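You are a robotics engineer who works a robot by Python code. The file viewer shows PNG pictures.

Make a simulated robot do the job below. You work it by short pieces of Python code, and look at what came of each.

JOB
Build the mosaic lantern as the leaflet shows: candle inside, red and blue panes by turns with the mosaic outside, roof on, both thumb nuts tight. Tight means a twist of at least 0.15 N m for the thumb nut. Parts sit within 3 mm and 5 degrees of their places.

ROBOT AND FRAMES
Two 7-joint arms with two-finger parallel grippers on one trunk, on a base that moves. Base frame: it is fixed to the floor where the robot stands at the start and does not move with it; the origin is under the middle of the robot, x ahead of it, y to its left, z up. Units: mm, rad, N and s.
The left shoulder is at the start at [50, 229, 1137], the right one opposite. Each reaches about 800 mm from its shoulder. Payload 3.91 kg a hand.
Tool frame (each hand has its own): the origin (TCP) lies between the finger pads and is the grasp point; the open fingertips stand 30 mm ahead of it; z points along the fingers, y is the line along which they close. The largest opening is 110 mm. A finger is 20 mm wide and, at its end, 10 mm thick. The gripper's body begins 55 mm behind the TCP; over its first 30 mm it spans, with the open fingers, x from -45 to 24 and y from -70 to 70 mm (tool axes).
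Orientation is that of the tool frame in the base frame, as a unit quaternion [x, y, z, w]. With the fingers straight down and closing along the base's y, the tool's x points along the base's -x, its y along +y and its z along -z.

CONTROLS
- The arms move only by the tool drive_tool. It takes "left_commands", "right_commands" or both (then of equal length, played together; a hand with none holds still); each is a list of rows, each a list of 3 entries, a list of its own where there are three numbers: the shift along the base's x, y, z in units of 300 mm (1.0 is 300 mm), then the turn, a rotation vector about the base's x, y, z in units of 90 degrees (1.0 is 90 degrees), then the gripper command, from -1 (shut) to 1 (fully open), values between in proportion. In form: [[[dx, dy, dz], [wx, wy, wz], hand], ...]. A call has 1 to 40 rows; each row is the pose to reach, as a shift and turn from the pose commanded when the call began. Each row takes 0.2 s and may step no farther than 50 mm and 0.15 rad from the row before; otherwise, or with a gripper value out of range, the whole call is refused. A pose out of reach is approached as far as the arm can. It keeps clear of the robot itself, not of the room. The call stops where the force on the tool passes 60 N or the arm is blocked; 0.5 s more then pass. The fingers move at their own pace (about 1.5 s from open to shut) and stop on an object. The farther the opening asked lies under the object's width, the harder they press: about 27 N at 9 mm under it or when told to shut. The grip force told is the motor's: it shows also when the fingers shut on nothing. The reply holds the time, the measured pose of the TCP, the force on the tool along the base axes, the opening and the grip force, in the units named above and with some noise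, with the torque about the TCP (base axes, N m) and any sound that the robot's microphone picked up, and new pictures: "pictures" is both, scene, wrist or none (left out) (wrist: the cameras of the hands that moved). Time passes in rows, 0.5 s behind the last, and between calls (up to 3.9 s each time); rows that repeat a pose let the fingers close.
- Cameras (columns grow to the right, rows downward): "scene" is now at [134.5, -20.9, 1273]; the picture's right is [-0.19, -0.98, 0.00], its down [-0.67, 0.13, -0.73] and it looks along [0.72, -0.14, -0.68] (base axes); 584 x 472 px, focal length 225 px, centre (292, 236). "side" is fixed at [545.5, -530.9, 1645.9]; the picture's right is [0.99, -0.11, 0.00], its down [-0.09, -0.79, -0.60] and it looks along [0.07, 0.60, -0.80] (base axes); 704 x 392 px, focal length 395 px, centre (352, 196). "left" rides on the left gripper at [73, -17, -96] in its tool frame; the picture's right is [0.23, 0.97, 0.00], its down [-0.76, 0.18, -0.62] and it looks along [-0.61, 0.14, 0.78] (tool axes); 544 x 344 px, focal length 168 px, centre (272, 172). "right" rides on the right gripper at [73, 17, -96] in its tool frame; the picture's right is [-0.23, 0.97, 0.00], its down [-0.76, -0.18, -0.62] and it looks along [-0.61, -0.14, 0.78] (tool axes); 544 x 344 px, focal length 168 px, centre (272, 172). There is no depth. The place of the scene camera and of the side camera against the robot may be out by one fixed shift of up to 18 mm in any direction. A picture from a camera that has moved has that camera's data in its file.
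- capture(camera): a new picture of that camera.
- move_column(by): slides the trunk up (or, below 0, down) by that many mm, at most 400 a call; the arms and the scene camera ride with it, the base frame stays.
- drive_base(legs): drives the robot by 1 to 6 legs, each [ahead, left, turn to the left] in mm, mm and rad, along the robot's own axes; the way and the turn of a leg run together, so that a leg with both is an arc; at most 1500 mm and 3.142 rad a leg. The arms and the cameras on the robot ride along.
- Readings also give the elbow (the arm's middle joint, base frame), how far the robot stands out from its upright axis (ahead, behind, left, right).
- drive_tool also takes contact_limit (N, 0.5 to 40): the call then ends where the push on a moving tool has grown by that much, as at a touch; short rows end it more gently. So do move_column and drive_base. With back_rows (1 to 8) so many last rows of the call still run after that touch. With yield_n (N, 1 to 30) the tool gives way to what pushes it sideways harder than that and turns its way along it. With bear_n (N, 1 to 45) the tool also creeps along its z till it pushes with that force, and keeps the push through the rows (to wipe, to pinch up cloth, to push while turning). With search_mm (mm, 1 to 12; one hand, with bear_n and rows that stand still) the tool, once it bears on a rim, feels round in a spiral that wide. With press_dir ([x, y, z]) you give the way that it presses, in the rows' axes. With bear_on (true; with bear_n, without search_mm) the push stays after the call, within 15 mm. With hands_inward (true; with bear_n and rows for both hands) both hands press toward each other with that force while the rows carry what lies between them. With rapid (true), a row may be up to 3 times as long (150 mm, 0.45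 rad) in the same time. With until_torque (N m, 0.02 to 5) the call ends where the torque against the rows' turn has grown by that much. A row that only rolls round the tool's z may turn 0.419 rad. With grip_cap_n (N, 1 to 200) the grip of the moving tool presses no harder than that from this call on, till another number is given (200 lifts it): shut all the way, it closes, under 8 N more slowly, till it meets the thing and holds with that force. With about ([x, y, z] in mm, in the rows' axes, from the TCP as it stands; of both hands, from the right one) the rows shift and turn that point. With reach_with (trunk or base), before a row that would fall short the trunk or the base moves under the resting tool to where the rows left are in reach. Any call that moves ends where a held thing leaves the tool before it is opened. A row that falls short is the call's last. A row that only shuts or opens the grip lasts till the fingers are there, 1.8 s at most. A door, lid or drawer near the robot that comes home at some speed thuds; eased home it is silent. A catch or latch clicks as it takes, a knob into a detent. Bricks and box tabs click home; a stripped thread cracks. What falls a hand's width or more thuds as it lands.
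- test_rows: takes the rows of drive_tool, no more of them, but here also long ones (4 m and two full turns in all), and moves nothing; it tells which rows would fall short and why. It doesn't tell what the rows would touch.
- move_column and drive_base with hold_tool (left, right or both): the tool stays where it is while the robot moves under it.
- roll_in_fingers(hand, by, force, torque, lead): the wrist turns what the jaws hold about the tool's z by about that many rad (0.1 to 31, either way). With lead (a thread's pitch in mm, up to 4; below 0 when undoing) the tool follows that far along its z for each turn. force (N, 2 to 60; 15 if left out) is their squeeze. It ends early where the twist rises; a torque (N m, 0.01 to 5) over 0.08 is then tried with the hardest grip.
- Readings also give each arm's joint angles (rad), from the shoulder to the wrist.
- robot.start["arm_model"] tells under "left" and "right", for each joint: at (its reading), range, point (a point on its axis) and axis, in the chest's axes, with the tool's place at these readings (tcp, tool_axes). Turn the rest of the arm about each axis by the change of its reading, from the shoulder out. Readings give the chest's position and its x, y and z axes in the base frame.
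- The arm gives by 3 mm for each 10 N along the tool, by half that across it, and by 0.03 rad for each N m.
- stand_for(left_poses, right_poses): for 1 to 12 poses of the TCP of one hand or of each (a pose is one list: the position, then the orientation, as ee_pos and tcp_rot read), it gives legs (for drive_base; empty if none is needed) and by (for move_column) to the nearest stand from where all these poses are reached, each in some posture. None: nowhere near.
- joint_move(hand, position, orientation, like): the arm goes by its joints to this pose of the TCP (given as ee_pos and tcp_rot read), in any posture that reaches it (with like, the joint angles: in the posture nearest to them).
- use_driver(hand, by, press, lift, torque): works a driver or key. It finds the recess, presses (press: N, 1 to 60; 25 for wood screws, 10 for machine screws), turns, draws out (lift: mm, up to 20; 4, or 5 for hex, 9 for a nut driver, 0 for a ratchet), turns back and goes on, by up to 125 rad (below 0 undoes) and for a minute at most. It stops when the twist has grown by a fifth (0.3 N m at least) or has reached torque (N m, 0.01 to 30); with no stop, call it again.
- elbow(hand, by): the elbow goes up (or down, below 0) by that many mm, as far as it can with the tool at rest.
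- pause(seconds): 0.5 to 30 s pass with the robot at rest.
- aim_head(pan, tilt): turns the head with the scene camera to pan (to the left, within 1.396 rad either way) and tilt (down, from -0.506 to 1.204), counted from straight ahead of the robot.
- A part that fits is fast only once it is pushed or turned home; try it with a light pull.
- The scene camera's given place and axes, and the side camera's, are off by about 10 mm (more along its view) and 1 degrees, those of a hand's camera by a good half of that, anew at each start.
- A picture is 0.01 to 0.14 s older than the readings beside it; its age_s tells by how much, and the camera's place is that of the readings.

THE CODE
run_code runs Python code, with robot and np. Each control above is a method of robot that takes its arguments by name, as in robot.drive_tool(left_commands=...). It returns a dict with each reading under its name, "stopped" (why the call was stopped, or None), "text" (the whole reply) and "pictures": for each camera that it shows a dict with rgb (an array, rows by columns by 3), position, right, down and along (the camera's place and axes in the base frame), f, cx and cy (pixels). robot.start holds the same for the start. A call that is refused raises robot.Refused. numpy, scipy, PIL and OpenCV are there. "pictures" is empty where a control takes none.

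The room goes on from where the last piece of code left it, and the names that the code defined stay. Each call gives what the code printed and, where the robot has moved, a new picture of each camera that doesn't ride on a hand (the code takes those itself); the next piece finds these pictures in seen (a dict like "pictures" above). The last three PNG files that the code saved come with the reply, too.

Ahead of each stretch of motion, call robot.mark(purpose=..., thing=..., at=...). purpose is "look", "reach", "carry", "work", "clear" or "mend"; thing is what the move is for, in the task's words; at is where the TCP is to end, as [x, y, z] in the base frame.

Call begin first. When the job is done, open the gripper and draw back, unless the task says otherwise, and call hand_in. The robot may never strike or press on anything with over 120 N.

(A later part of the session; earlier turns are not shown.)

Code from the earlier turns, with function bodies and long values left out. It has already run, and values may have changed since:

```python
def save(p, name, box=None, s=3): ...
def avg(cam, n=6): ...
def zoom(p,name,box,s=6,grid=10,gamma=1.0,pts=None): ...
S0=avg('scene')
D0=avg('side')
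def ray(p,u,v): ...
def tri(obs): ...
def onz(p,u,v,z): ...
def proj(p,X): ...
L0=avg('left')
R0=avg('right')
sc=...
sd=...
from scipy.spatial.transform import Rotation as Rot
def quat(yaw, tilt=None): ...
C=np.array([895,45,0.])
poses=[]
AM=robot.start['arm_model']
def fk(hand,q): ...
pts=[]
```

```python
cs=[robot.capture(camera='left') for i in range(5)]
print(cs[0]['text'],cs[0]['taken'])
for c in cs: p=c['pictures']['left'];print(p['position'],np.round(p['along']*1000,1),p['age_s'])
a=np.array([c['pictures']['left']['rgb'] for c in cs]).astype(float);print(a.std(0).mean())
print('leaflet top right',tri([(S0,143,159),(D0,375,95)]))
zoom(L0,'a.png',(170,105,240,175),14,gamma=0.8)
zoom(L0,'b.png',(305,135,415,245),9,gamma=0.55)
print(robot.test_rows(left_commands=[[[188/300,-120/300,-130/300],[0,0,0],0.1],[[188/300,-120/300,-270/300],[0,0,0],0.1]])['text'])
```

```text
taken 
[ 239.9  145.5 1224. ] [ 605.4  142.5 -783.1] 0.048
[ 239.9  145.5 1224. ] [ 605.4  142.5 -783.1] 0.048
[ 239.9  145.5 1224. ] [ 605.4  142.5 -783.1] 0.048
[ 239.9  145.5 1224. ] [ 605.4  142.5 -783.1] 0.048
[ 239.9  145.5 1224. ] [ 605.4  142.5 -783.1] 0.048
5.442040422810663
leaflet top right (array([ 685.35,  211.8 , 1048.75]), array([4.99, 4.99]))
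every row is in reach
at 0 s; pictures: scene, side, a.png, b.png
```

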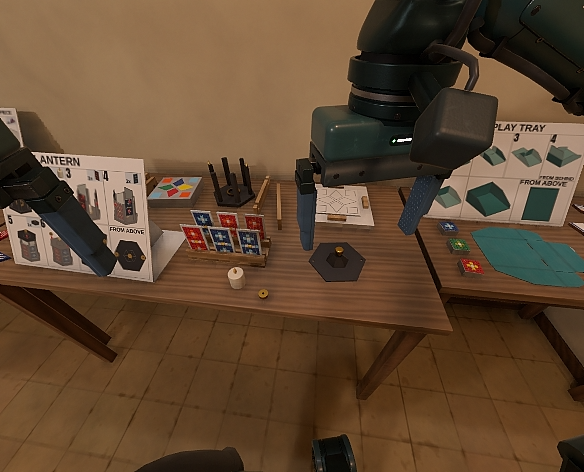

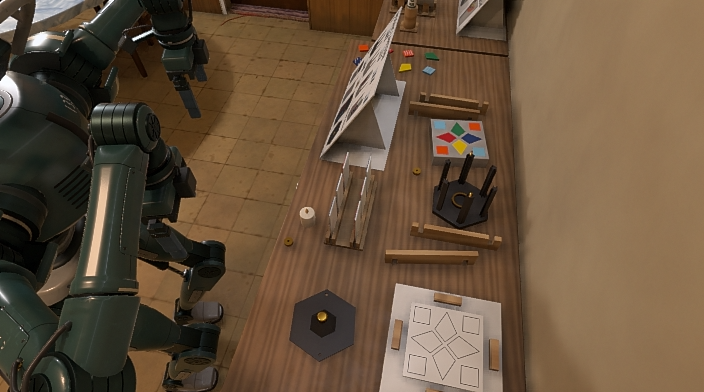

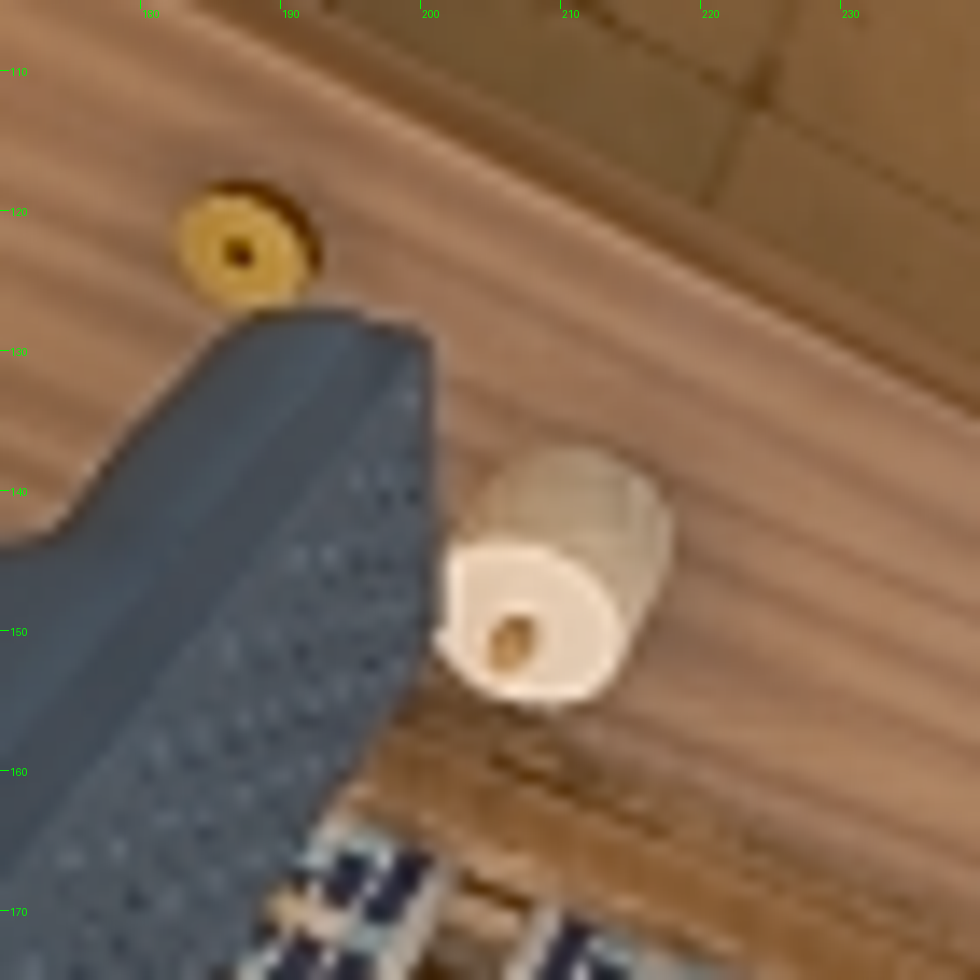

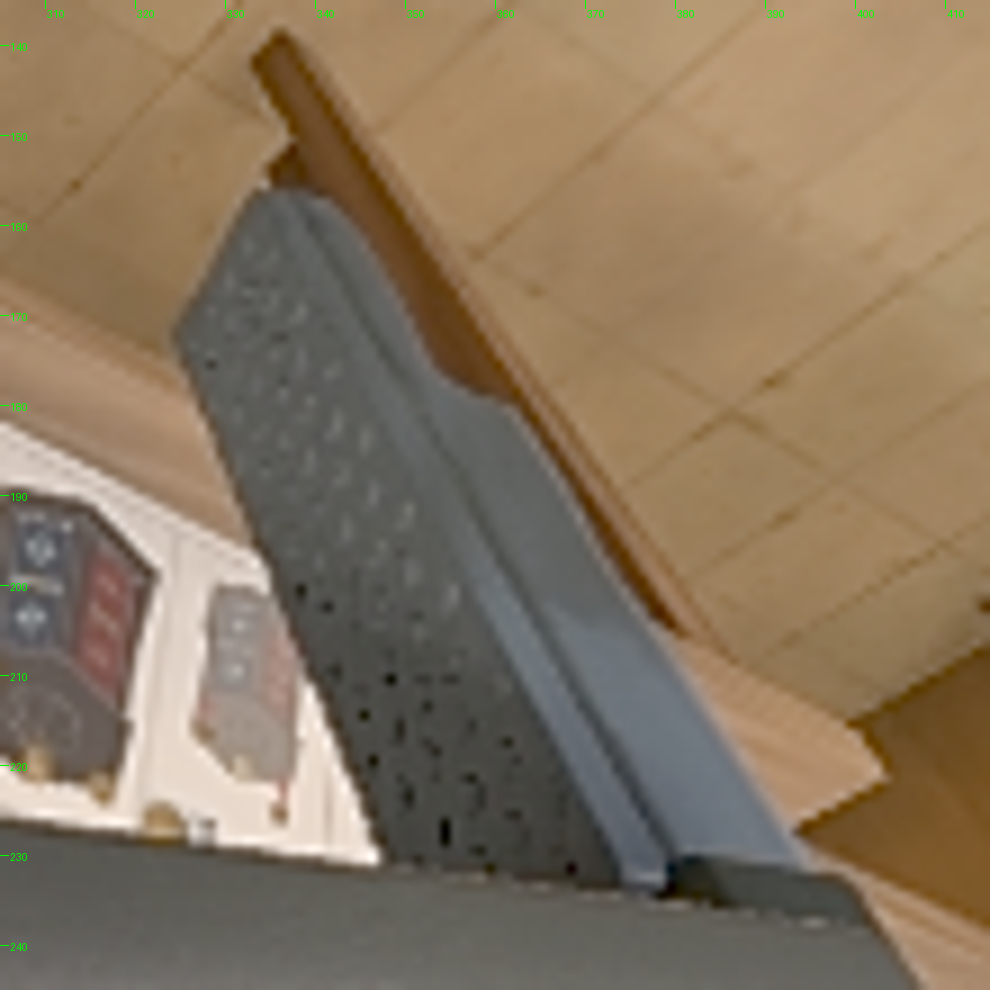

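```python
from scipy.interpolate import PchipInterpolator
def Rz_tool(yaw_deg):
    return Rot.from_quat(quat(np.radians(yaw_deg))).as_matrix()
def camR(p):
    M=np.c_[p['right'],p['down'],p['along']];u,s,vt=np.linalg.svd(M);return u@vt
# nominal camera in tool frame
def nomcam(pos):
    pos=np.array(pos,float);al=-pos/np.linalg.norm(pos);r=np.cross(al,[0,0,1.]);r/=np.linalg.norm(r);d=np.cross(al,r)
    return pos,np.c_[r,d,al]
NOM={}
for h,p in (('left',L0),('right',R0)):
    Rt=Rot.from_quat(robot.start[h+'_tcp_rot']).as_matrix()
    print(h,Rt.T@camR(p)*1000,Rt.T@(p['position']-np.array(robot.start[h+'_ee_pos'])))
    NOM[h]=(np.array([73,-17 if h=='left' else 17,-96.]),Rt.T@camR(p))
def toolpose(p,h='left'):
    R=camR(p)@NOM[h][1].T
    return np.array(p['position'])-R@NOM[h][0],R
def cur(h='left'):
    return toolpose(robot.capture(camera=h)['pictures'][h],h)
GRIP={'left':1.0,'right':1.0}
LOG=[]
def g_of(w): return float(np.clip(w/55-1,-1,1))
def yaw_of(R): return np.degrees(np.arctan2(R[1,0],R[0,0]))%360
def mkrows(h,wps,step=40,rstep=0.13,minrows=2,p0=None,R0=None):
    # wps: list of (pos, rotvec from present pose (base axes), width or None)
    if p0 is None: p0,R0=cur(h)
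    K=[np.r_[0,0,0,0,0,0,GRIP[h]]]
    for p,rv,w in wps:
        K.append(np.r_[np.array(p,float)-p0,rv,K[-1][6] if w is None else g_of(w)])
    K=np.array(K)
    d=np.maximum(np.maximum(np.linalg.norm(np.diff(K[:,:3],axis=0),axis=1)/step,np.linalg.norm(np.diff(K[:,3:6],axis=0),axis=1)/rstep),0.05)
    s=np.r_[0,np.cumsum(d)];f=PchipInterpolator(s,K)
    ss=np.linspace(0,s[-1],600);Q=f(ss)
    dl=np.maximum(np.linalg.norm(np.diff(Q[:,:3],axis=0),axis=1)/step,np.linalg.norm(np.diff(Q[:,3:6],axis=0),axis=1)/rstep)+1e-7
    l=np.r_[0,np.cumsum(dl)]
    n=max(minrows,int(np.ceil(l[-1]+1.0)))
    w=np.ones(n)
    if n>2: w[0]=w[-1]=0.5
    u=np.cumsum(w)/w.sum()*l[-1]
    Q=f(np.interp(u,l,ss))
    return [[list(map(float,q[:3]/300)),list(map(float,q[3:6]/(np.pi/2))),float(np.clip(q[6],-1,1))] for q in Q]
def rv_to(R0,R1): return Rot.from_matrix(R1@R0.T).as_rotvec()
def report(r,h='left'):
    pc=robot.capture(camera=h)['pictures'][h];p,R=toolpose(pc,h)
    LOG.append((h,{k:v for k,v in r.items() if k!='pictures'},{k:v for k,v in pc.items() if k!='rgb'}))
    print('t',r['t'],'stopped:',r['stopped'],'| pos',p,'ee',r[h+'_ee_pos'],'yaw %.2f'%yaw_of(R),'zaxis',R[:2,2]*1000,'| F',r[h+'_wrist_force'],'T',r[h+'_wrist_torque'],'w',r[h+'_width'],'gf',r[h+'_grip_force'],'elbow',r[h+'_elbow'],'q',r[h+'_joint angles'])
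    std=set(robot.start.keys())
    ex={k:v for k,v in r.items() if k not in std}
    if ex: print('   extra',ex)
def go(h,wps,step=40,rstep=0.13,minrows=2,hold=0,test=False,**kw):
    p0,R0=cur(h)
    W=[(p,(np.zeros(3) if R is None else (np.array(R,float) if np.ndim(R)==1 else rv_to(R0,R))),w) for p,R,w in wps]
    rows=mkrows(h,W,step,rstep,minrows,p0,R0);rows+= [rows[-1]]*hold
    if test:
        print(len(rows),robot.test_rows(**{h+'_commands':rows})['text']);return
    r=robot.drive_tool(**{h+'_commands':rows},**kw);GRIP[h]=rows[-1][2]
    report(r,h);return r
VL={'L0':L0}
robot.mark(purpose='reach',thing='candle',at=[497,40,960])
r=go('left',[([470,55,1040],Rz_tool(180),80),([497,40,960],Rz_tool(180),66)])
VL['L1']=avg('left',12);S1=avg('scene',12);D1=avg('side',8)
zoom(VL['L1'],'a.png',(0,0,544,260),2.5,grid=50,gamma=0.8)
zoom(S1,'b.png',(0,140,170,295),7,gamma=0.8)
```

```text
left [[ 228.02 -761.35 -606.92]
 [ 973.66  177.96  142.56]
 [  -0.53 -623.44  781.87]] [ 71.49 -17.6  -94.96]
right [[-228.49 -760.68 -607.58]
 [ 973.55 -179.34 -141.58]
 [  -1.26 -623.86  781.53]] [ 72.8  17.3 -94. ]
t 2.5 stopped: None | pos [497.94  40.45 961.25] ee [497.4, 41.1, 960.7] yaw 179.96 zaxis [0.25 2.04] | F [-0.1, 0.2, -0.1] T [-0.04, -0.02, 0.0] w 65.4 gf 0.0 elbow [349.9, 298.8, 1177.5] q [1.705, 0.3, -1.721, 1.438, 1.712, -1.482, 1.122]
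   extra {"left joints allow a turn about the tool's z of": [4.014, -1.92]}
at 2 s; pictures: scene, side, a.png, b.png
```

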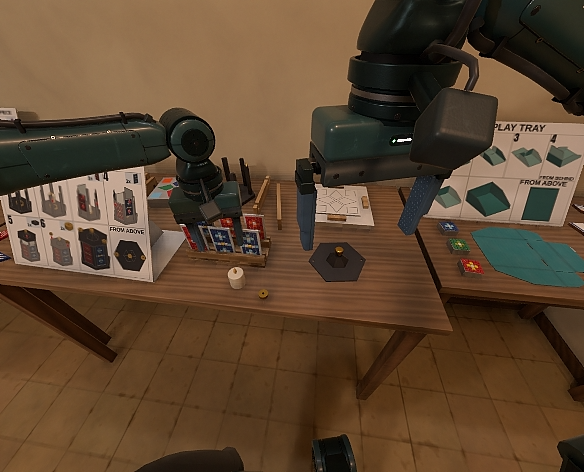

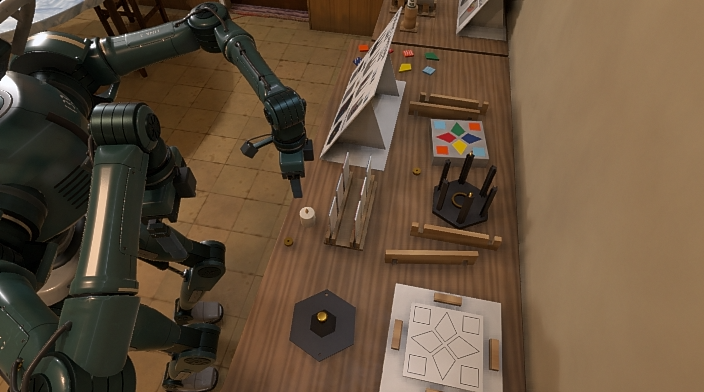

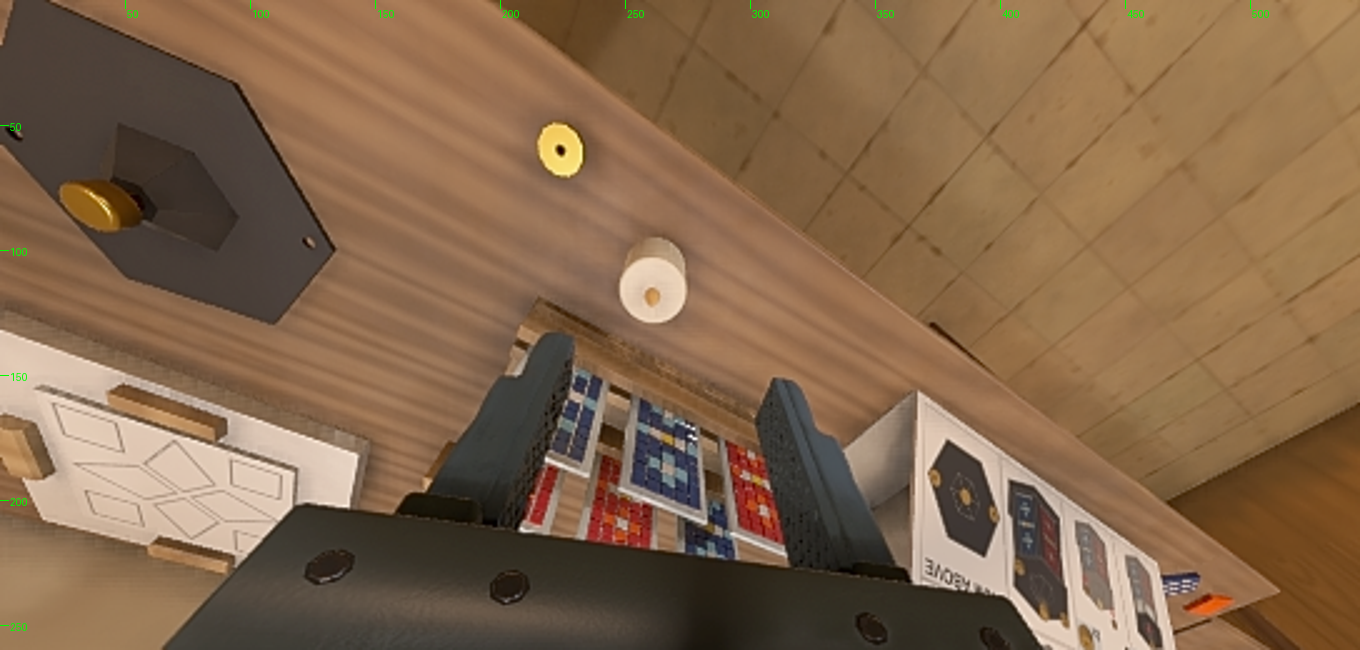

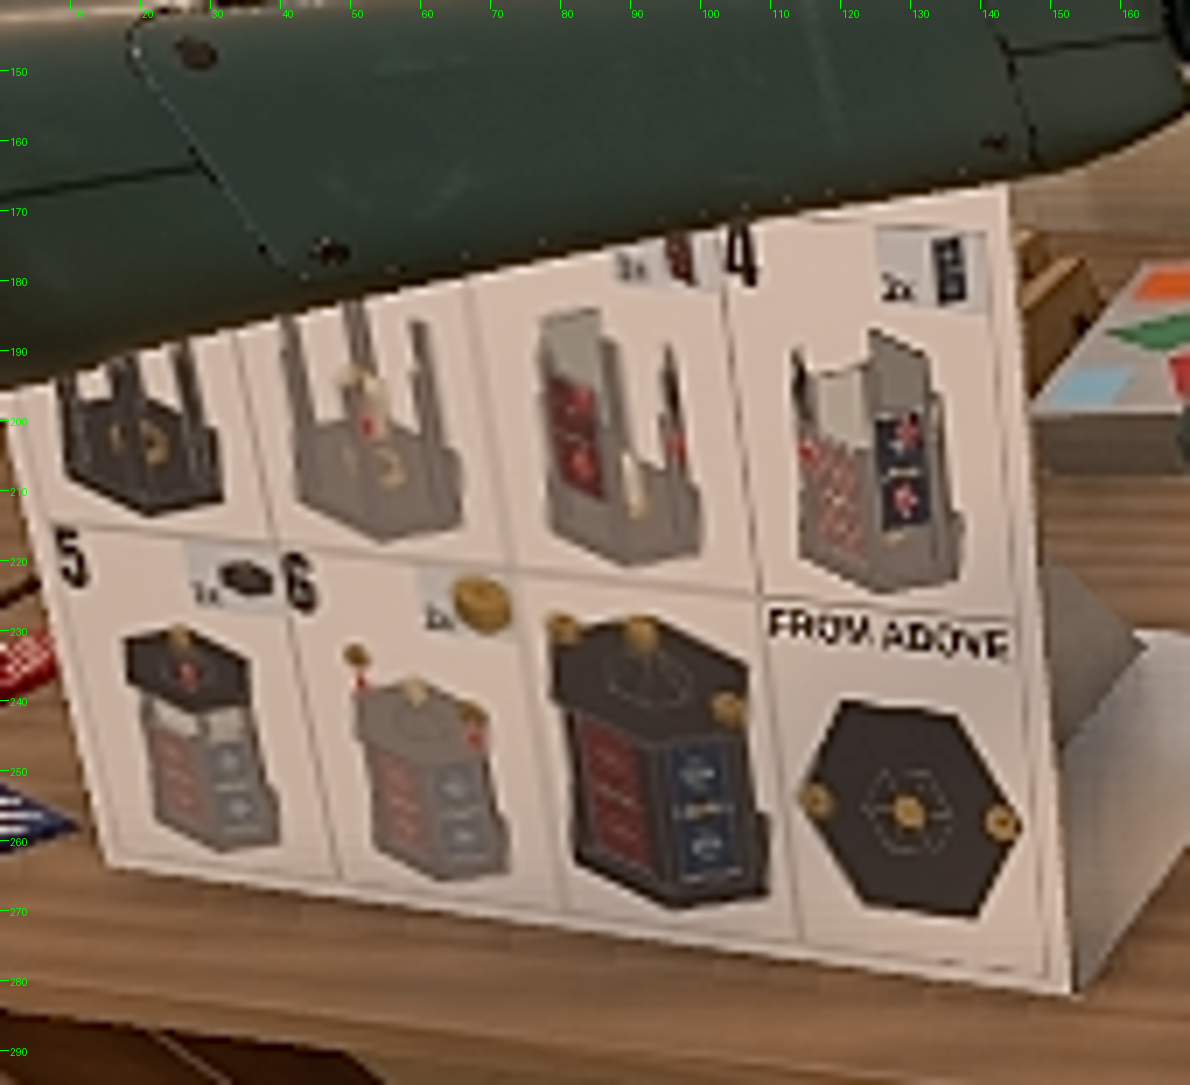

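```python
def tproj(X,h='left',cal=None):
    c,Rc=cal or NOM[h];Y=(np.asarray(X,float)-c)@Rc
    return np.stack([272+167.7*Y[...,0]/Y[...,2],172+167.7*Y[...,1]/Y[...,2]],-1)
print(tproj([[10,-55,30],[-10,-55,30],[10,55,30],[-10,55,30]]))
print(tproj([[10,-32.7,30],[-10,-32.7,30],[10,32.7,30],[-10,32.7,30]]))
VL['L1']=avg('left',24)
zoom(VL['L1'],'a.png',(195,40,335,230),7,gamma=0.7)
zoom(VL['L1'],'b.png',(0,0,160,220),6,gamma=0.7)
zoom(VL['L1'],'c.png',(330,140,470,260),8,gamma=0.9)
```

```text
[[206.33 124.31]
 [206.55 146.14]
 [335.5  151.72]
 [325.86 169.31]]
[[234.95 130.38]
 [232.8  151.24]
 [311.59 146.65]
 [303.61 164.99]]
at 2 s; pictures: a.png, b.png, c.png
```

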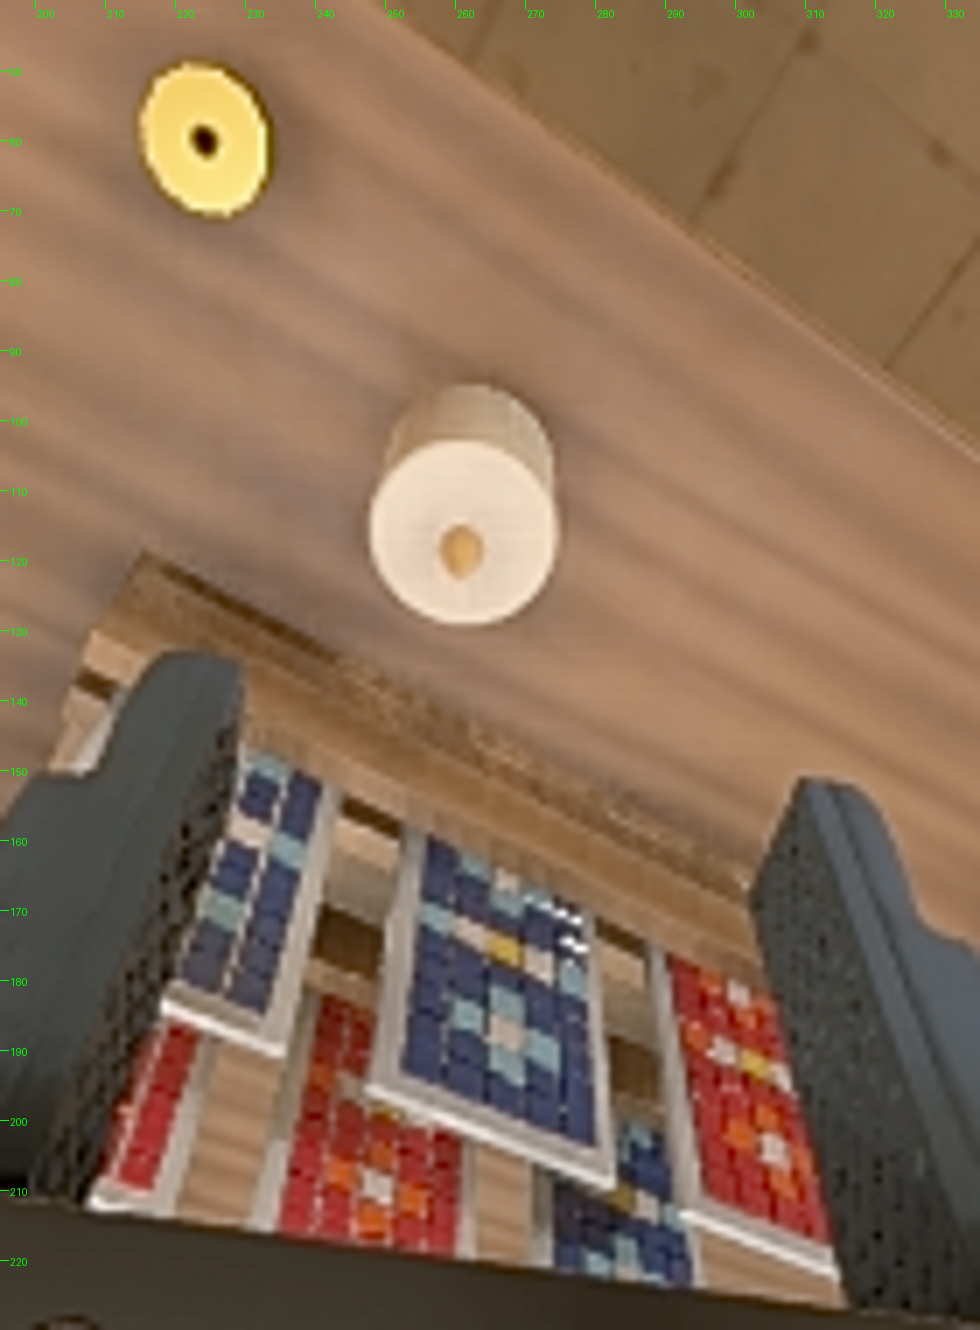

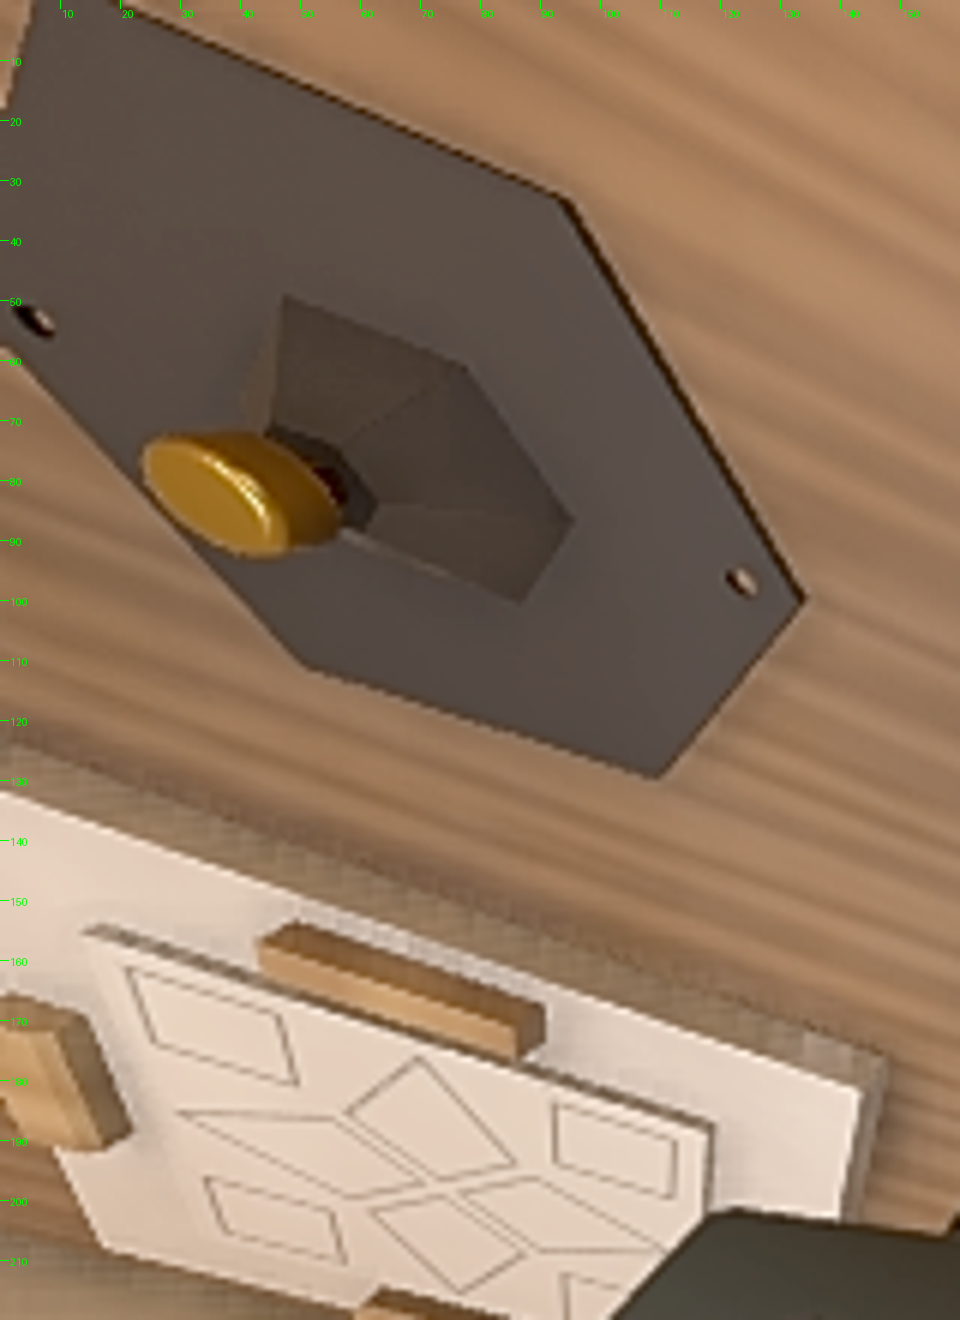

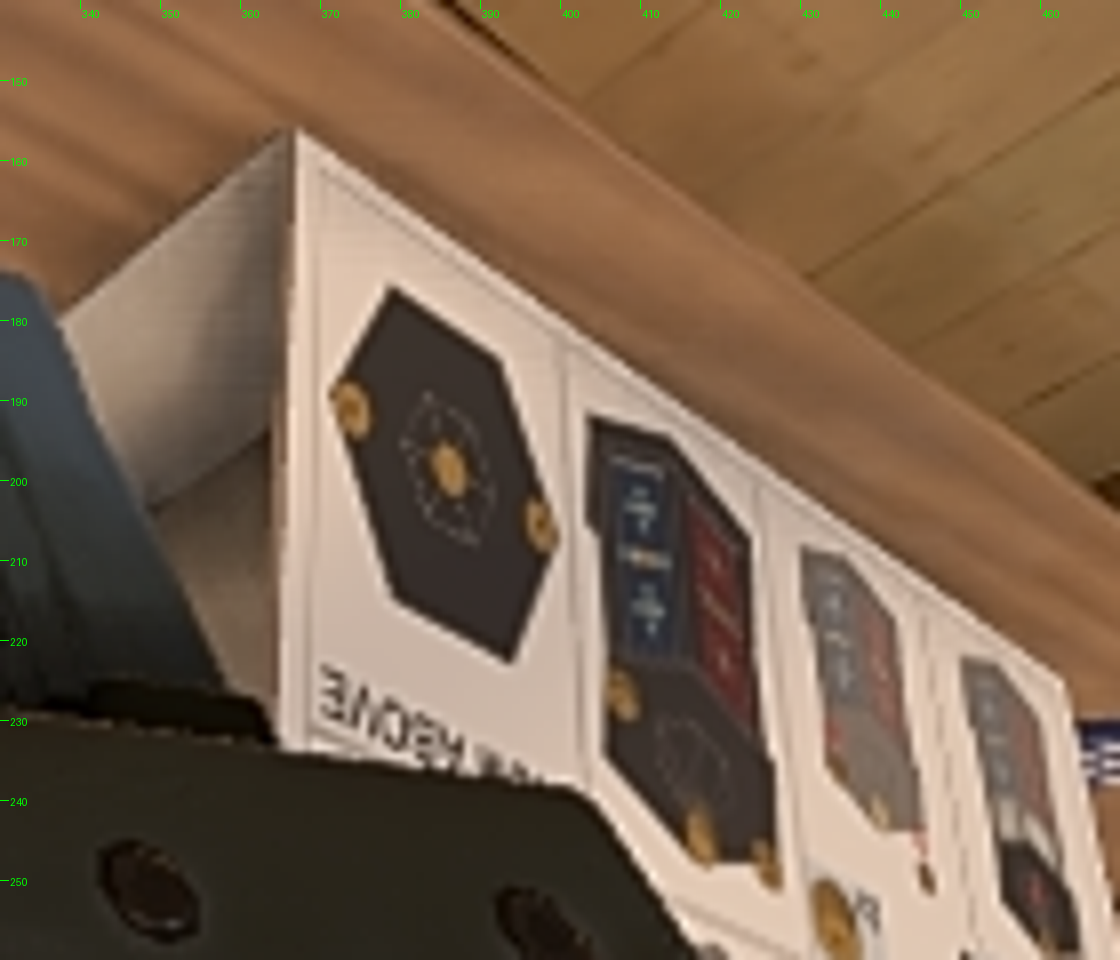

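```python
from scipy.optimize import least_squares
OBS=[] # (view, name, u, v)
def add(view,box0,s,d):
    for k,(x,y) in d.items(): OBS.append((view,k,box0[0]+x/s,box0[1]+y/s))
add('L0',(170,105),14,dict(nut1=(239,253),flame=(512,643)))
add('L0',(60,85),6,dict(rh1=(458,318),rh2=(121,209),rc1=(490,324),rc2=(410,412),rc3=(384,161),knob=(219,305),pFM_r=(835,630),pFM_l=(951,671),pFR_l=(789,612),pFL_r=(993,689),yFM=(928,569),yFL=(1067,622),py1=(373,291)))
add('L0',(245,160),10,dict(lf=(333,74),lfk=(434,326),lfn1=(340,282),lfn2=(523,368),lfh1=(406,191),lfh2=(466,467)))
add('L1',(195,40),7,dict(nut1=(204,140),flame=(461,551),pFM_r=(366,1089),pFM_l=(614,1187),pFR_l=(282,1054),pFL_r=(682,1214),yFM=(504,948),yFL=(753,1062)))
add('L1',(0,0),6,dict(rh1=(740,582),rh2=(34,321),rc1=(802,601),rc2=(659,779),rc3=(563,203),knob=(209,496),py1=(574,520)))
add('L1',(330,140),8,dict(lf=(298,127),lfk=(449,469),lfn1=(352,409),lfn2=(540,524),lfh1=(391,286),lfh2=(511,664)))
FOBS=[([10,-55,30],200.9,128.9),([-10,-55,30],201.2,150.7),([10,55,30],334.1,155.8),([-10,55,30],324.1,172.6),
      ([10,-32.7,30],195+243/7,40+665/7),([10,32.7,30],195+801/7,40+776/7),([-10,32.7,30],195+747/7,40+897/7)]
def calof(x): return (NOM['left'][0]+x[:3],NOM['left'][1]@Rot.from_rotvec(x[3:6]).as_matrix())
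def fixp(p,cal=None,h='left'):
    c,Rc=cal or CAL;t,R=toolpose(p,h);M=R@Rc
    q=dict(p);q['position']=t+R@c;q['right'],q['down'],q['along']=M.T;return q
def ba(fsig=0.8):
    names=sorted({o[1] for o in OBS if sum(1 for b in OBS if b[1]==o[1])>1})
    X0=np.array([tri([(VL[v],u,w) for v,n,u,w in OBS if n==nm])[0] for nm in names])
    ob=[o for o in OBS if o[1] in names];idx={n:i for i,n in enumerate(names)}
    def res(x):
        cal=calof(x);X=x[6:].reshape(-1,3);P={v:fixp(VL[v],cal) for v in {o[0] for o in ob}}
        r=[(proj(P[v],X[idx[n]])-[u,w])/0.3 for v,n,u,w in ob]
        r+=[(tproj(F,cal=cal)-[u,w])/fsig for F,u,w in FOBS]
        return np.r_[np.concatenate(r),x[:3]/4,x[3:6]/0.01]
    s=least_squares(res,np.r_[np.zeros(6),X0.ravel()],loss='soft_l1',x_scale='jac')
    cov=np.linalg.inv(s.jac.T@s.jac)
    print('cal',s.x[:3],np.degrees(s.x[3:6]),'sd',np.sqrt(np.diag(cov))[:3],np.degrees(np.sqrt(np.diag(cov))[3:6]),'rms',np.sqrt(np.mean(s.fun**2)))
    print('finger res',s.fun[2*len(ob):-6]*fsig)
    return s.x[:6],dict(zip(names,s.x[6:].reshape(-1,3)))
xc,PT=ba();CAL=calof(xc)
for k,v in PT.items():print(k,v)
```

```text
cal [1.93 1.51 5.81] [-0.32  0.28  0.36] sd [0.59 0.42 0.77] [0.21 0.07 0.28] rms 0.376694437974944
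finger res [-0.24 -0.24  0.26  0.   -0.22 -0.25  0.06  0.58  0.64 -0.35 -0.06 -0.25 -0.31  0.87]
flame [511.23  31.91 826.6 ]
knob [ 528.25 -239.75  825.18]
lf [554.44 245.46 783.66]
lfh1 [579.62 275.69 805.81]
lfh2 [632.16 305.55 872.39]
lfk [605.28 289.88 839.34]
lfn1 [592.42 255.27 839.45]
lfn2 [617.43 323.96 839.88]
nut1 [459.32 -27.55 791.15]
pFL_r [616.45 102.59 895.54]
pFM_l [603.94  83.82 900.87]
pFM_r [592.46  31.52 895.45]
pFR_l [577.95  15.42 903.3 ]
py1 [ 534.86 -208.27  782.8 ]
rc1 [ 545.32 -163.91  777.45]
rc2 [ 602.44 -210.28  785.06]
rc3 [ 469.36 -187.15  781.15]
rh1 [ 541.41 -173.92  782.87]
rh2 [ 516.12 -302.4   784.38]
yFL [621.72 129.48 839.66]
yFM [596.08  58.73 842.36]
at 2 s; pictures: none, as the robot has not moved
```

```python
robot.mark(purpose='reach',thing='candle',at=[511,32,875])
r=go('left',[([511,32,875],Rz_tool(168),60)],step=30)
VL['L2']=avg('left',24)
p=fixp(VL['L2']);pp=proj(p,np.array(list(PT.values())))
zoom(VL['L2'],'a.png',(0,0,544,260),2.5,grid=50,gamma=0.8,pts=pp)
zoom(VL['L2'],'b.png',(180,10,330,210),7,gamma=0.8)
zoom(VL['L2'],'c.png',(0,0,160,220),6,gamma=0.7)
```

```text
t 3.9 stopped: None | pos [510.46  32.02 874.22] ee [509.8, 34.0, 873.7] yaw 168.02 zaxis [0.27 2.52] | F [-0.2, 0.1, 0.3] T [0.01, 0.01, -0.02] w 59.8 gf 0.1 elbow [356.2, 281.6, 1125.4] q [1.543, 0.239, -1.768, 1.323, 1.593, -1.368, 0.876]
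   extra {"left joints allow a turn about the tool's z of": [3.84, -2.094]}
at 4 s; pictures: scene, side, a.png, b.png, c.png
```

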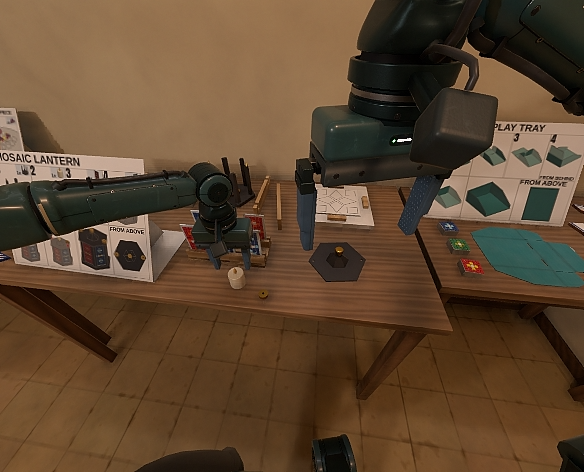

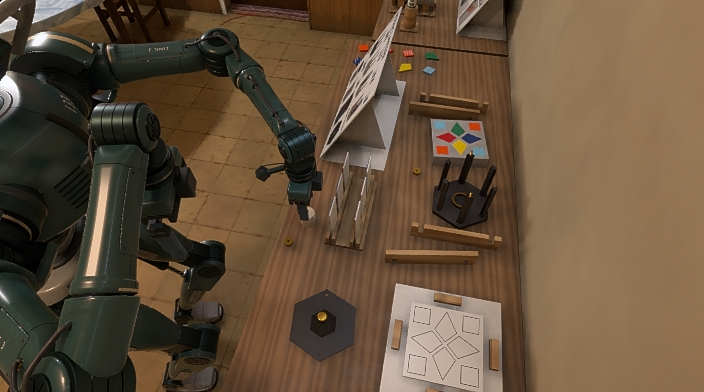

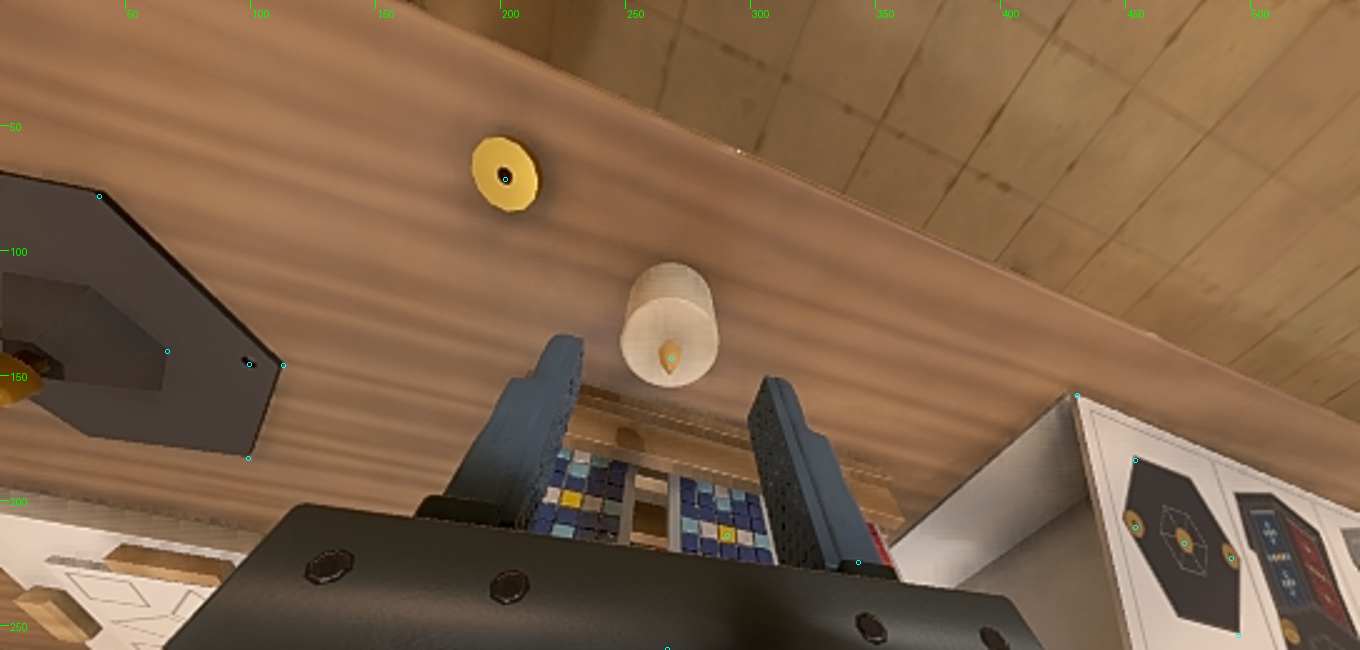

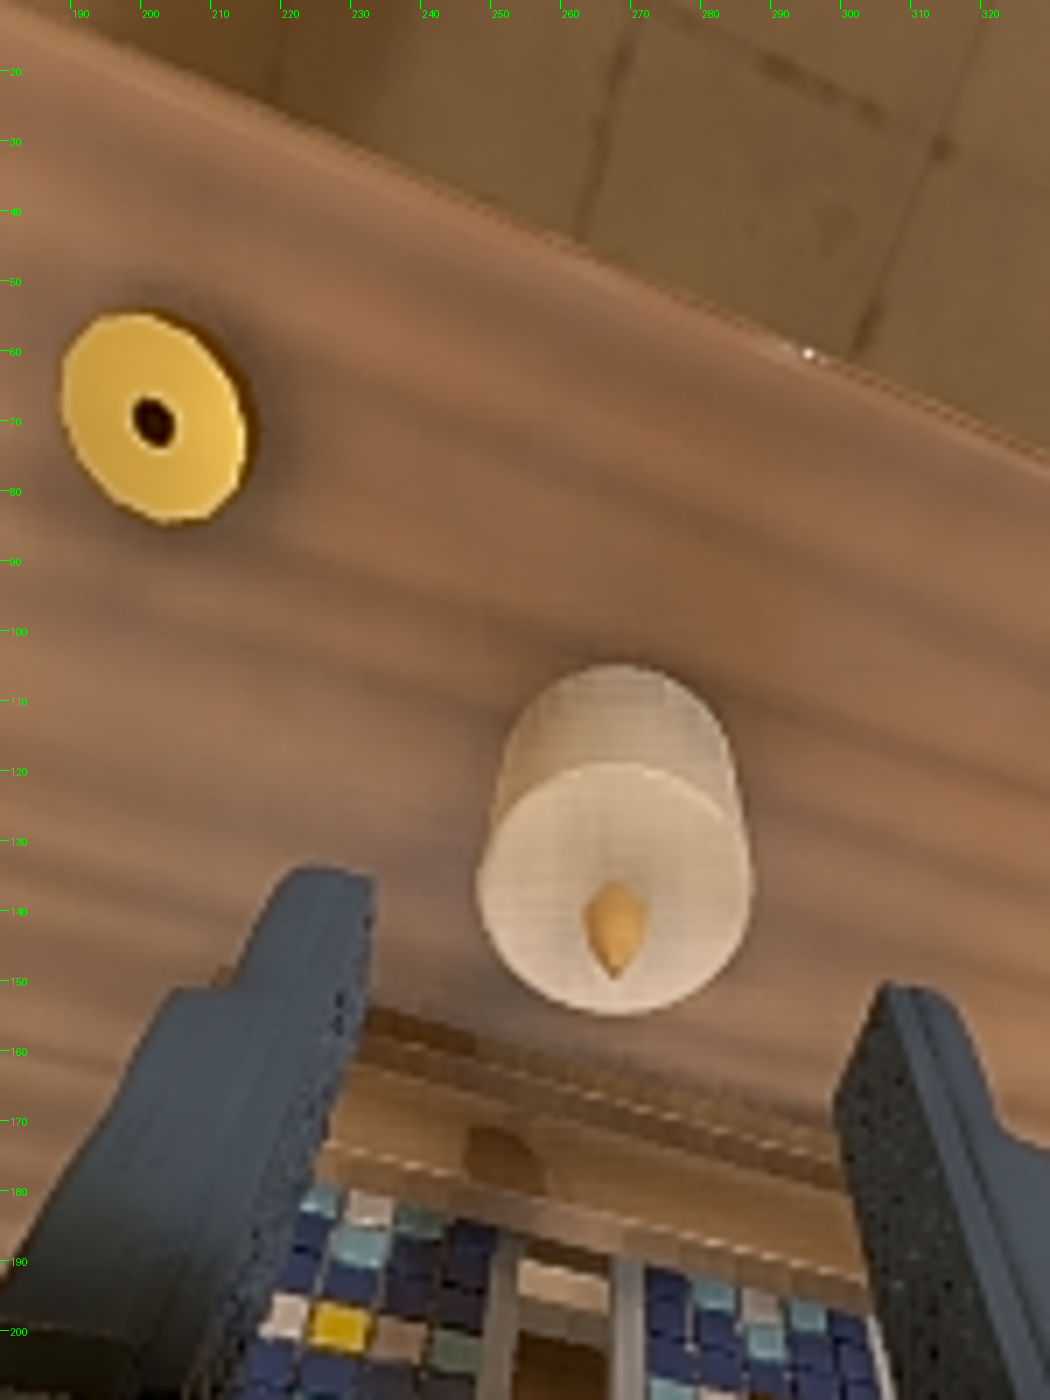

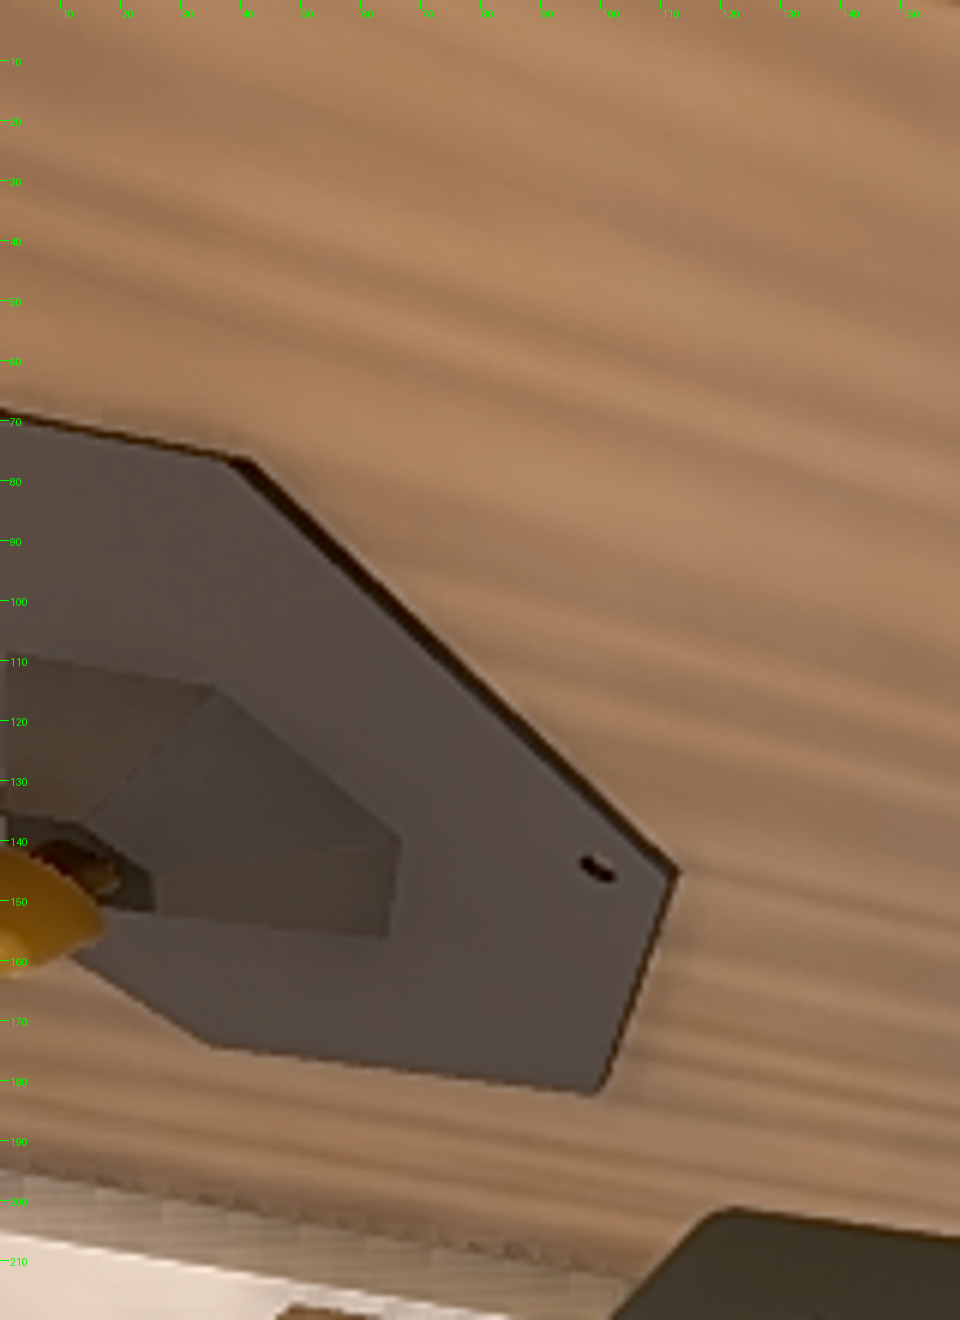

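```python
add('L2',(180,10),7,dict(nut1=(154,422),flame=(615,925)))
add('L2',(0,0),6,dict(rh1=(597,869),rc1=(676,875),rc2=(597,1093),rc3=(233,466),py1=(403,837)))
add('L2',(0,0),2.5,dict(yFM=(727,534),lfk=(1184,541),lfn1=(1134,524),lfn2=(1231,556),lfh1=(1134,455),lfh2=(1239,633)))
xc,PT=ba();CAL=calof(xc)
for k in ['flame','nut1','rh1','rh2','rc1','rc2','rc3','lf','knob','pFM_l','pFM_r','yFM']:print(k,PT[k])
def circ(c,r,n=48):
    a=np.linspace(0,2*np.pi,n,endpoint=False);return np.array(c)+np.c_[r*np.cos(a),r*np.sin(a),0*a]
def bbox(p,c,r):
    q=proj(p,circ(c,r,360));return np.r_[q.min(0),q.max(0)]
P1=fixp(VL['L1']);P2=fixp(VL['L2']);Pz=fixp(VL['L0'])
def res(x):
    c=[x[0],x[1],x[2]];b=[x[0],x[1],x[3]]
    return np.r_[bbox(P2,c,x[4])-[180+478/7,10+762/7,180+752/7,10+1015/7],bbox(P1,c,x[4])-[195+370/7,40+440/7,195+557/7,40+624/7],
      bbox(P2,b,x[4])[1]-(10+665/7),bbox(P1,b,x[4])[1]-(40+384/7),bbox(Pz,c,x[4])[1:]-[105+540/14,170+627/14,105+705/14],bbox(Pz,b,x[4])[1:3]-[105+443/14,170+674/14]]
s=least_squares(res,[511,32,820,780,18]);print(s.x,s.fun)
# correct the fixed cameras by these landmarks
def pnp(p,obs,sig=(10,0.017)):
    def mk(x):
        q=dict(p);q['position']=np.array(p['position'])+x[:3];q['right'],q['down'],q['along']=(Rot.from_rotvec(x[3:]).as_matrix()@camR(p)).T;return q
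    s=least_squares(lambda x:np.r_[np.concatenate([(proj(mk(x),X)-uv)/0.4 for X,uv in obs]),x[:3]/sig[0],x[3:]/sig[1]],np.zeros(6),loss='soft_l1')
    print(s.x[:3],np.degrees(s.x[3:]),np.abs(s.fun[:-6]).mean()*.4);return mk(s.x)
CT=s.x[:3].copy()
Dc=pnp(D0,[(PT['nut1'],(288.4,240.9)),(CT,(307.3,212.9)),(PT['rh1'],(326.5,294.4)),(PT['rh2'],(319.6,354.3)),(PT['rc2'],(355.8,307.3)),(PT['rc3'],(295.1,303.7)),(PT['knob'],(322.1,316.3)),(PT['lf'],(320,158)),(PT['pFM_l'],(270+573/8,140+265/8)),(PT['pFM_r'],(270+537/8,140+407/8))])
Sc=pnp(S0,[(PT['nut1'],(263.1,293.3)),(CT,(235.7,272.9)),(PT['knob'],(339,249)),(PT['lf'],(1072/7,140+994/7)),(PT['lfk'],(908/7,140+812/7)),(PT['lfn1'],(1001/7,140+823/7)),(PT['lfn2'],(818/7,140+801/7)),(PT['pFM_l'],(165+300/7,145+570/7)),(PT['pFM_r'],(165+452/7,145+583/7)),(PT['yFM'],(165+403/7,145+691/7)),(PT['yFL'],(165+221/7,145+675/7))])
print('studA',tri([(Sc,208.6,161),(Dc,471.1,151.9)]))
print('studB',tri([(Sc,246.6,163.6),(Dc,470.8,192.8)]))
print('ring',tri([(Sc,165+480/7,145+327/7),(Dc,400+545/9,135+585/9)]))
for a,b in [((337,193),(432,235)),((474,200),(413,415)),((413,90),(845,287)),((535,93),(853,478)),((372,415),(310,467)),((522,420),(291,682)),((631,346),(533,832))]:
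    print(tri([(Sc,165+a[0]/7,145+a[1]/7),(Dc,400+b[0]/9,135+b[1]/9)]))
for a,b in zip(sc,sd): print(tri([(Sc,165+a[0]/7,145+a[1]/7),(Dc,270+b[0]/8,140+b[1]/8)]))
```

```text
cal [0.82 2.2  5.31] [ 0.2   0.25 -0.09] sd [0.62 0.36 0.75] [0.12 0.06 0.17] rms 0.5899102802351877
finger res [-0.43 -0.98 -0.11 -0.59 -0.4   0.22 -0.2   1.13  0.42 -0.83 -0.26 -0.01 -0.61  1.2 ]
flame [511.12  31.43 824.13]
nut1 [458.75 -28.78 789.82]
rh1 [ 542.84 -176.74  780.63]
rh2 [ 517.34 -304.03  785.6 ]
rc1 [ 546.31 -165.89  776.24]
rc2 [ 606.39 -215.47  779.92]
rc3 [ 469.66 -188.89  781.67]
lf [552.18 245.09 781.38]
knob [ 529.54 -241.01  825.85]
pFM_l [603.51  84.49 899.52]
pFM_r [592.18  32.08 894.58]
yFM [595.52  59.25 840.8 ]
[510.94  31.5  816.64 775.9   19.02] [ 0.14  0.42  0.18 -0.05 -0.23 -0.45 -0.04 -0.11  0.32 -0.3  -0.23 -0.11 -0.03 -0.17  0.17]
[11.26 -4.68  0.81] [-0.62 -0.13  0.03] 0.4404649089259309
[ 13.26 -15.83  -9.94] [ 0.05  0.27 -0.15] 0.17617266719519167
studA (array([930.05,  97.57, 921.55]), array([0.21, 0.21]))
studB (array([891.81, -27.55, 919.78]), array([2.03, 2.03]))
ring (array([912.42,  35.17, 803.53]), array([1.04, 1.04]))
(array([869.9 ,  83.46, 908.56]), array([1.06, 1.06]))
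(array([847.75,  20.42, 910.09]), array([1.43, 1.43]))
(array([976.06,  50.73, 909.85]), array([1.71, 1.71]))
(array([957.13, -12.2 , 910.26]), array([0.73, 0.73]))
(array([858.  ,  93.01, 792.19]), array([1.79, 1.79]))
(array([833.71,  16.3 , 794.33]), array([0.59, 0.59]))
(array([888.28, -43.25, 796.82]), array([1.08, 1.08]))
(array([628.23, 153.69, 896.39]), array([0.22, 0.22]))
(array([611.4 , 100.9 , 897.05]), array([0.65, 0.65]))
(array([604.58,  84.15, 898.08]), array([0.03, 0.03]))
(array([588.59,  31.72, 896.74]), array([0.17, 0.17]))
(array([582.12,  14.93, 896.82]), array([0.14, 0.14]))
(array([564.89, -39.1 , 898.37]), array([1.39, 1.39]))
(array([684.03, 134.91, 896.15]), array([0.7, 0.7]))
(array([668.7 ,  82.8 , 896.27]), array([0.16, 0.16]))
(array([662.34,  65.97, 897.08]), array([0.11, 0.11]))
(array([644.62,  12.42, 898.04]), array([0.01, 0.01]))
(array([638.64,  -4.03, 897.76]), array([0.13, 0.13]))
(array([621.93, -56.31, 897.59]), array([0.61, 0.61]))
at 4 s; pictures: none, as the robot has not moved
```

```python
robot.mark(purpose='reach',thing='candle',at=[511,31.5,836])
r=go('left',[([511,31.5,836],Rz_tool(168),50)],step=18)
def grip(h,w,n=1,**kw):
    GRIP[h]=g_of(w);r=robot.drive_tool(**{h+'_commands':[[[0,0,0],[0,0,0],GRIP[h]]]*n},**kw);report(r,h);return r
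r=grip('left',0,grip_cap_n=18)
VL['L3']=avg('left',16)
zoom(VL['L3'],'a.png',(180,60,350,230),6,gamma=0.8)
def tray(u,v):
    c,Rc=CAL;d=Rc@np.array([(u-272)/167.7,(v-172)/167.7,1]);return c,d/np.linalg.norm(d)
def ton(u,v,ax,val):
    o,d=tray(u,v);return o+d*(val-o[ax])/d[ax]
print(ton(296/2.5,505/2.5,2,-55),ton(1006/2.5,596/2.5,2,-55))
```

```text
t 5.1 stopped: None | pos [510.21  29.42 834.87] ee [509.8, 31.9, 837.5] yaw 168.02 zaxis [-0.32 -8.98] | F [-0.5, 1.4, -0.4] T [0.0, 0.01, -0.01] w 51.5 gf 0.0 elbow [356.1, 279.8, 1105.0] q [1.492, 0.22, -1.815, 1.288, 1.573, -1.292, 0.867]
   extra {"left joints allow a turn about the tool's z of": [3.84, -2.094]}
t 6.2 stopped: None | pos [510.13  29.63 834.89] ee [509.7, 32.1, 837.5] yaw 168.03 zaxis [-0.07 -8.91] | F [1.0, -0.1, 0.1] T [-0.02, 0.03, 0.01] w 36.7 gf 16.0 elbow [356.1, 279.8, 1105.0] q [1.492, 0.222, -1.815, 1.288, 1.573, -1.292, 0.869]
   extra {'left_mean force': [-0.01, -0.09, 0.33], 'right_mean force': [-0.21, -0.13, 0.19], "left joints allow a turn about the tool's z of": [3.84, -2.094]}
[ 23.53 -52.43 -55.  ] [ 25.52  50.06 -55.  ]
at 6 s; pictures: scene, side, a.png
```

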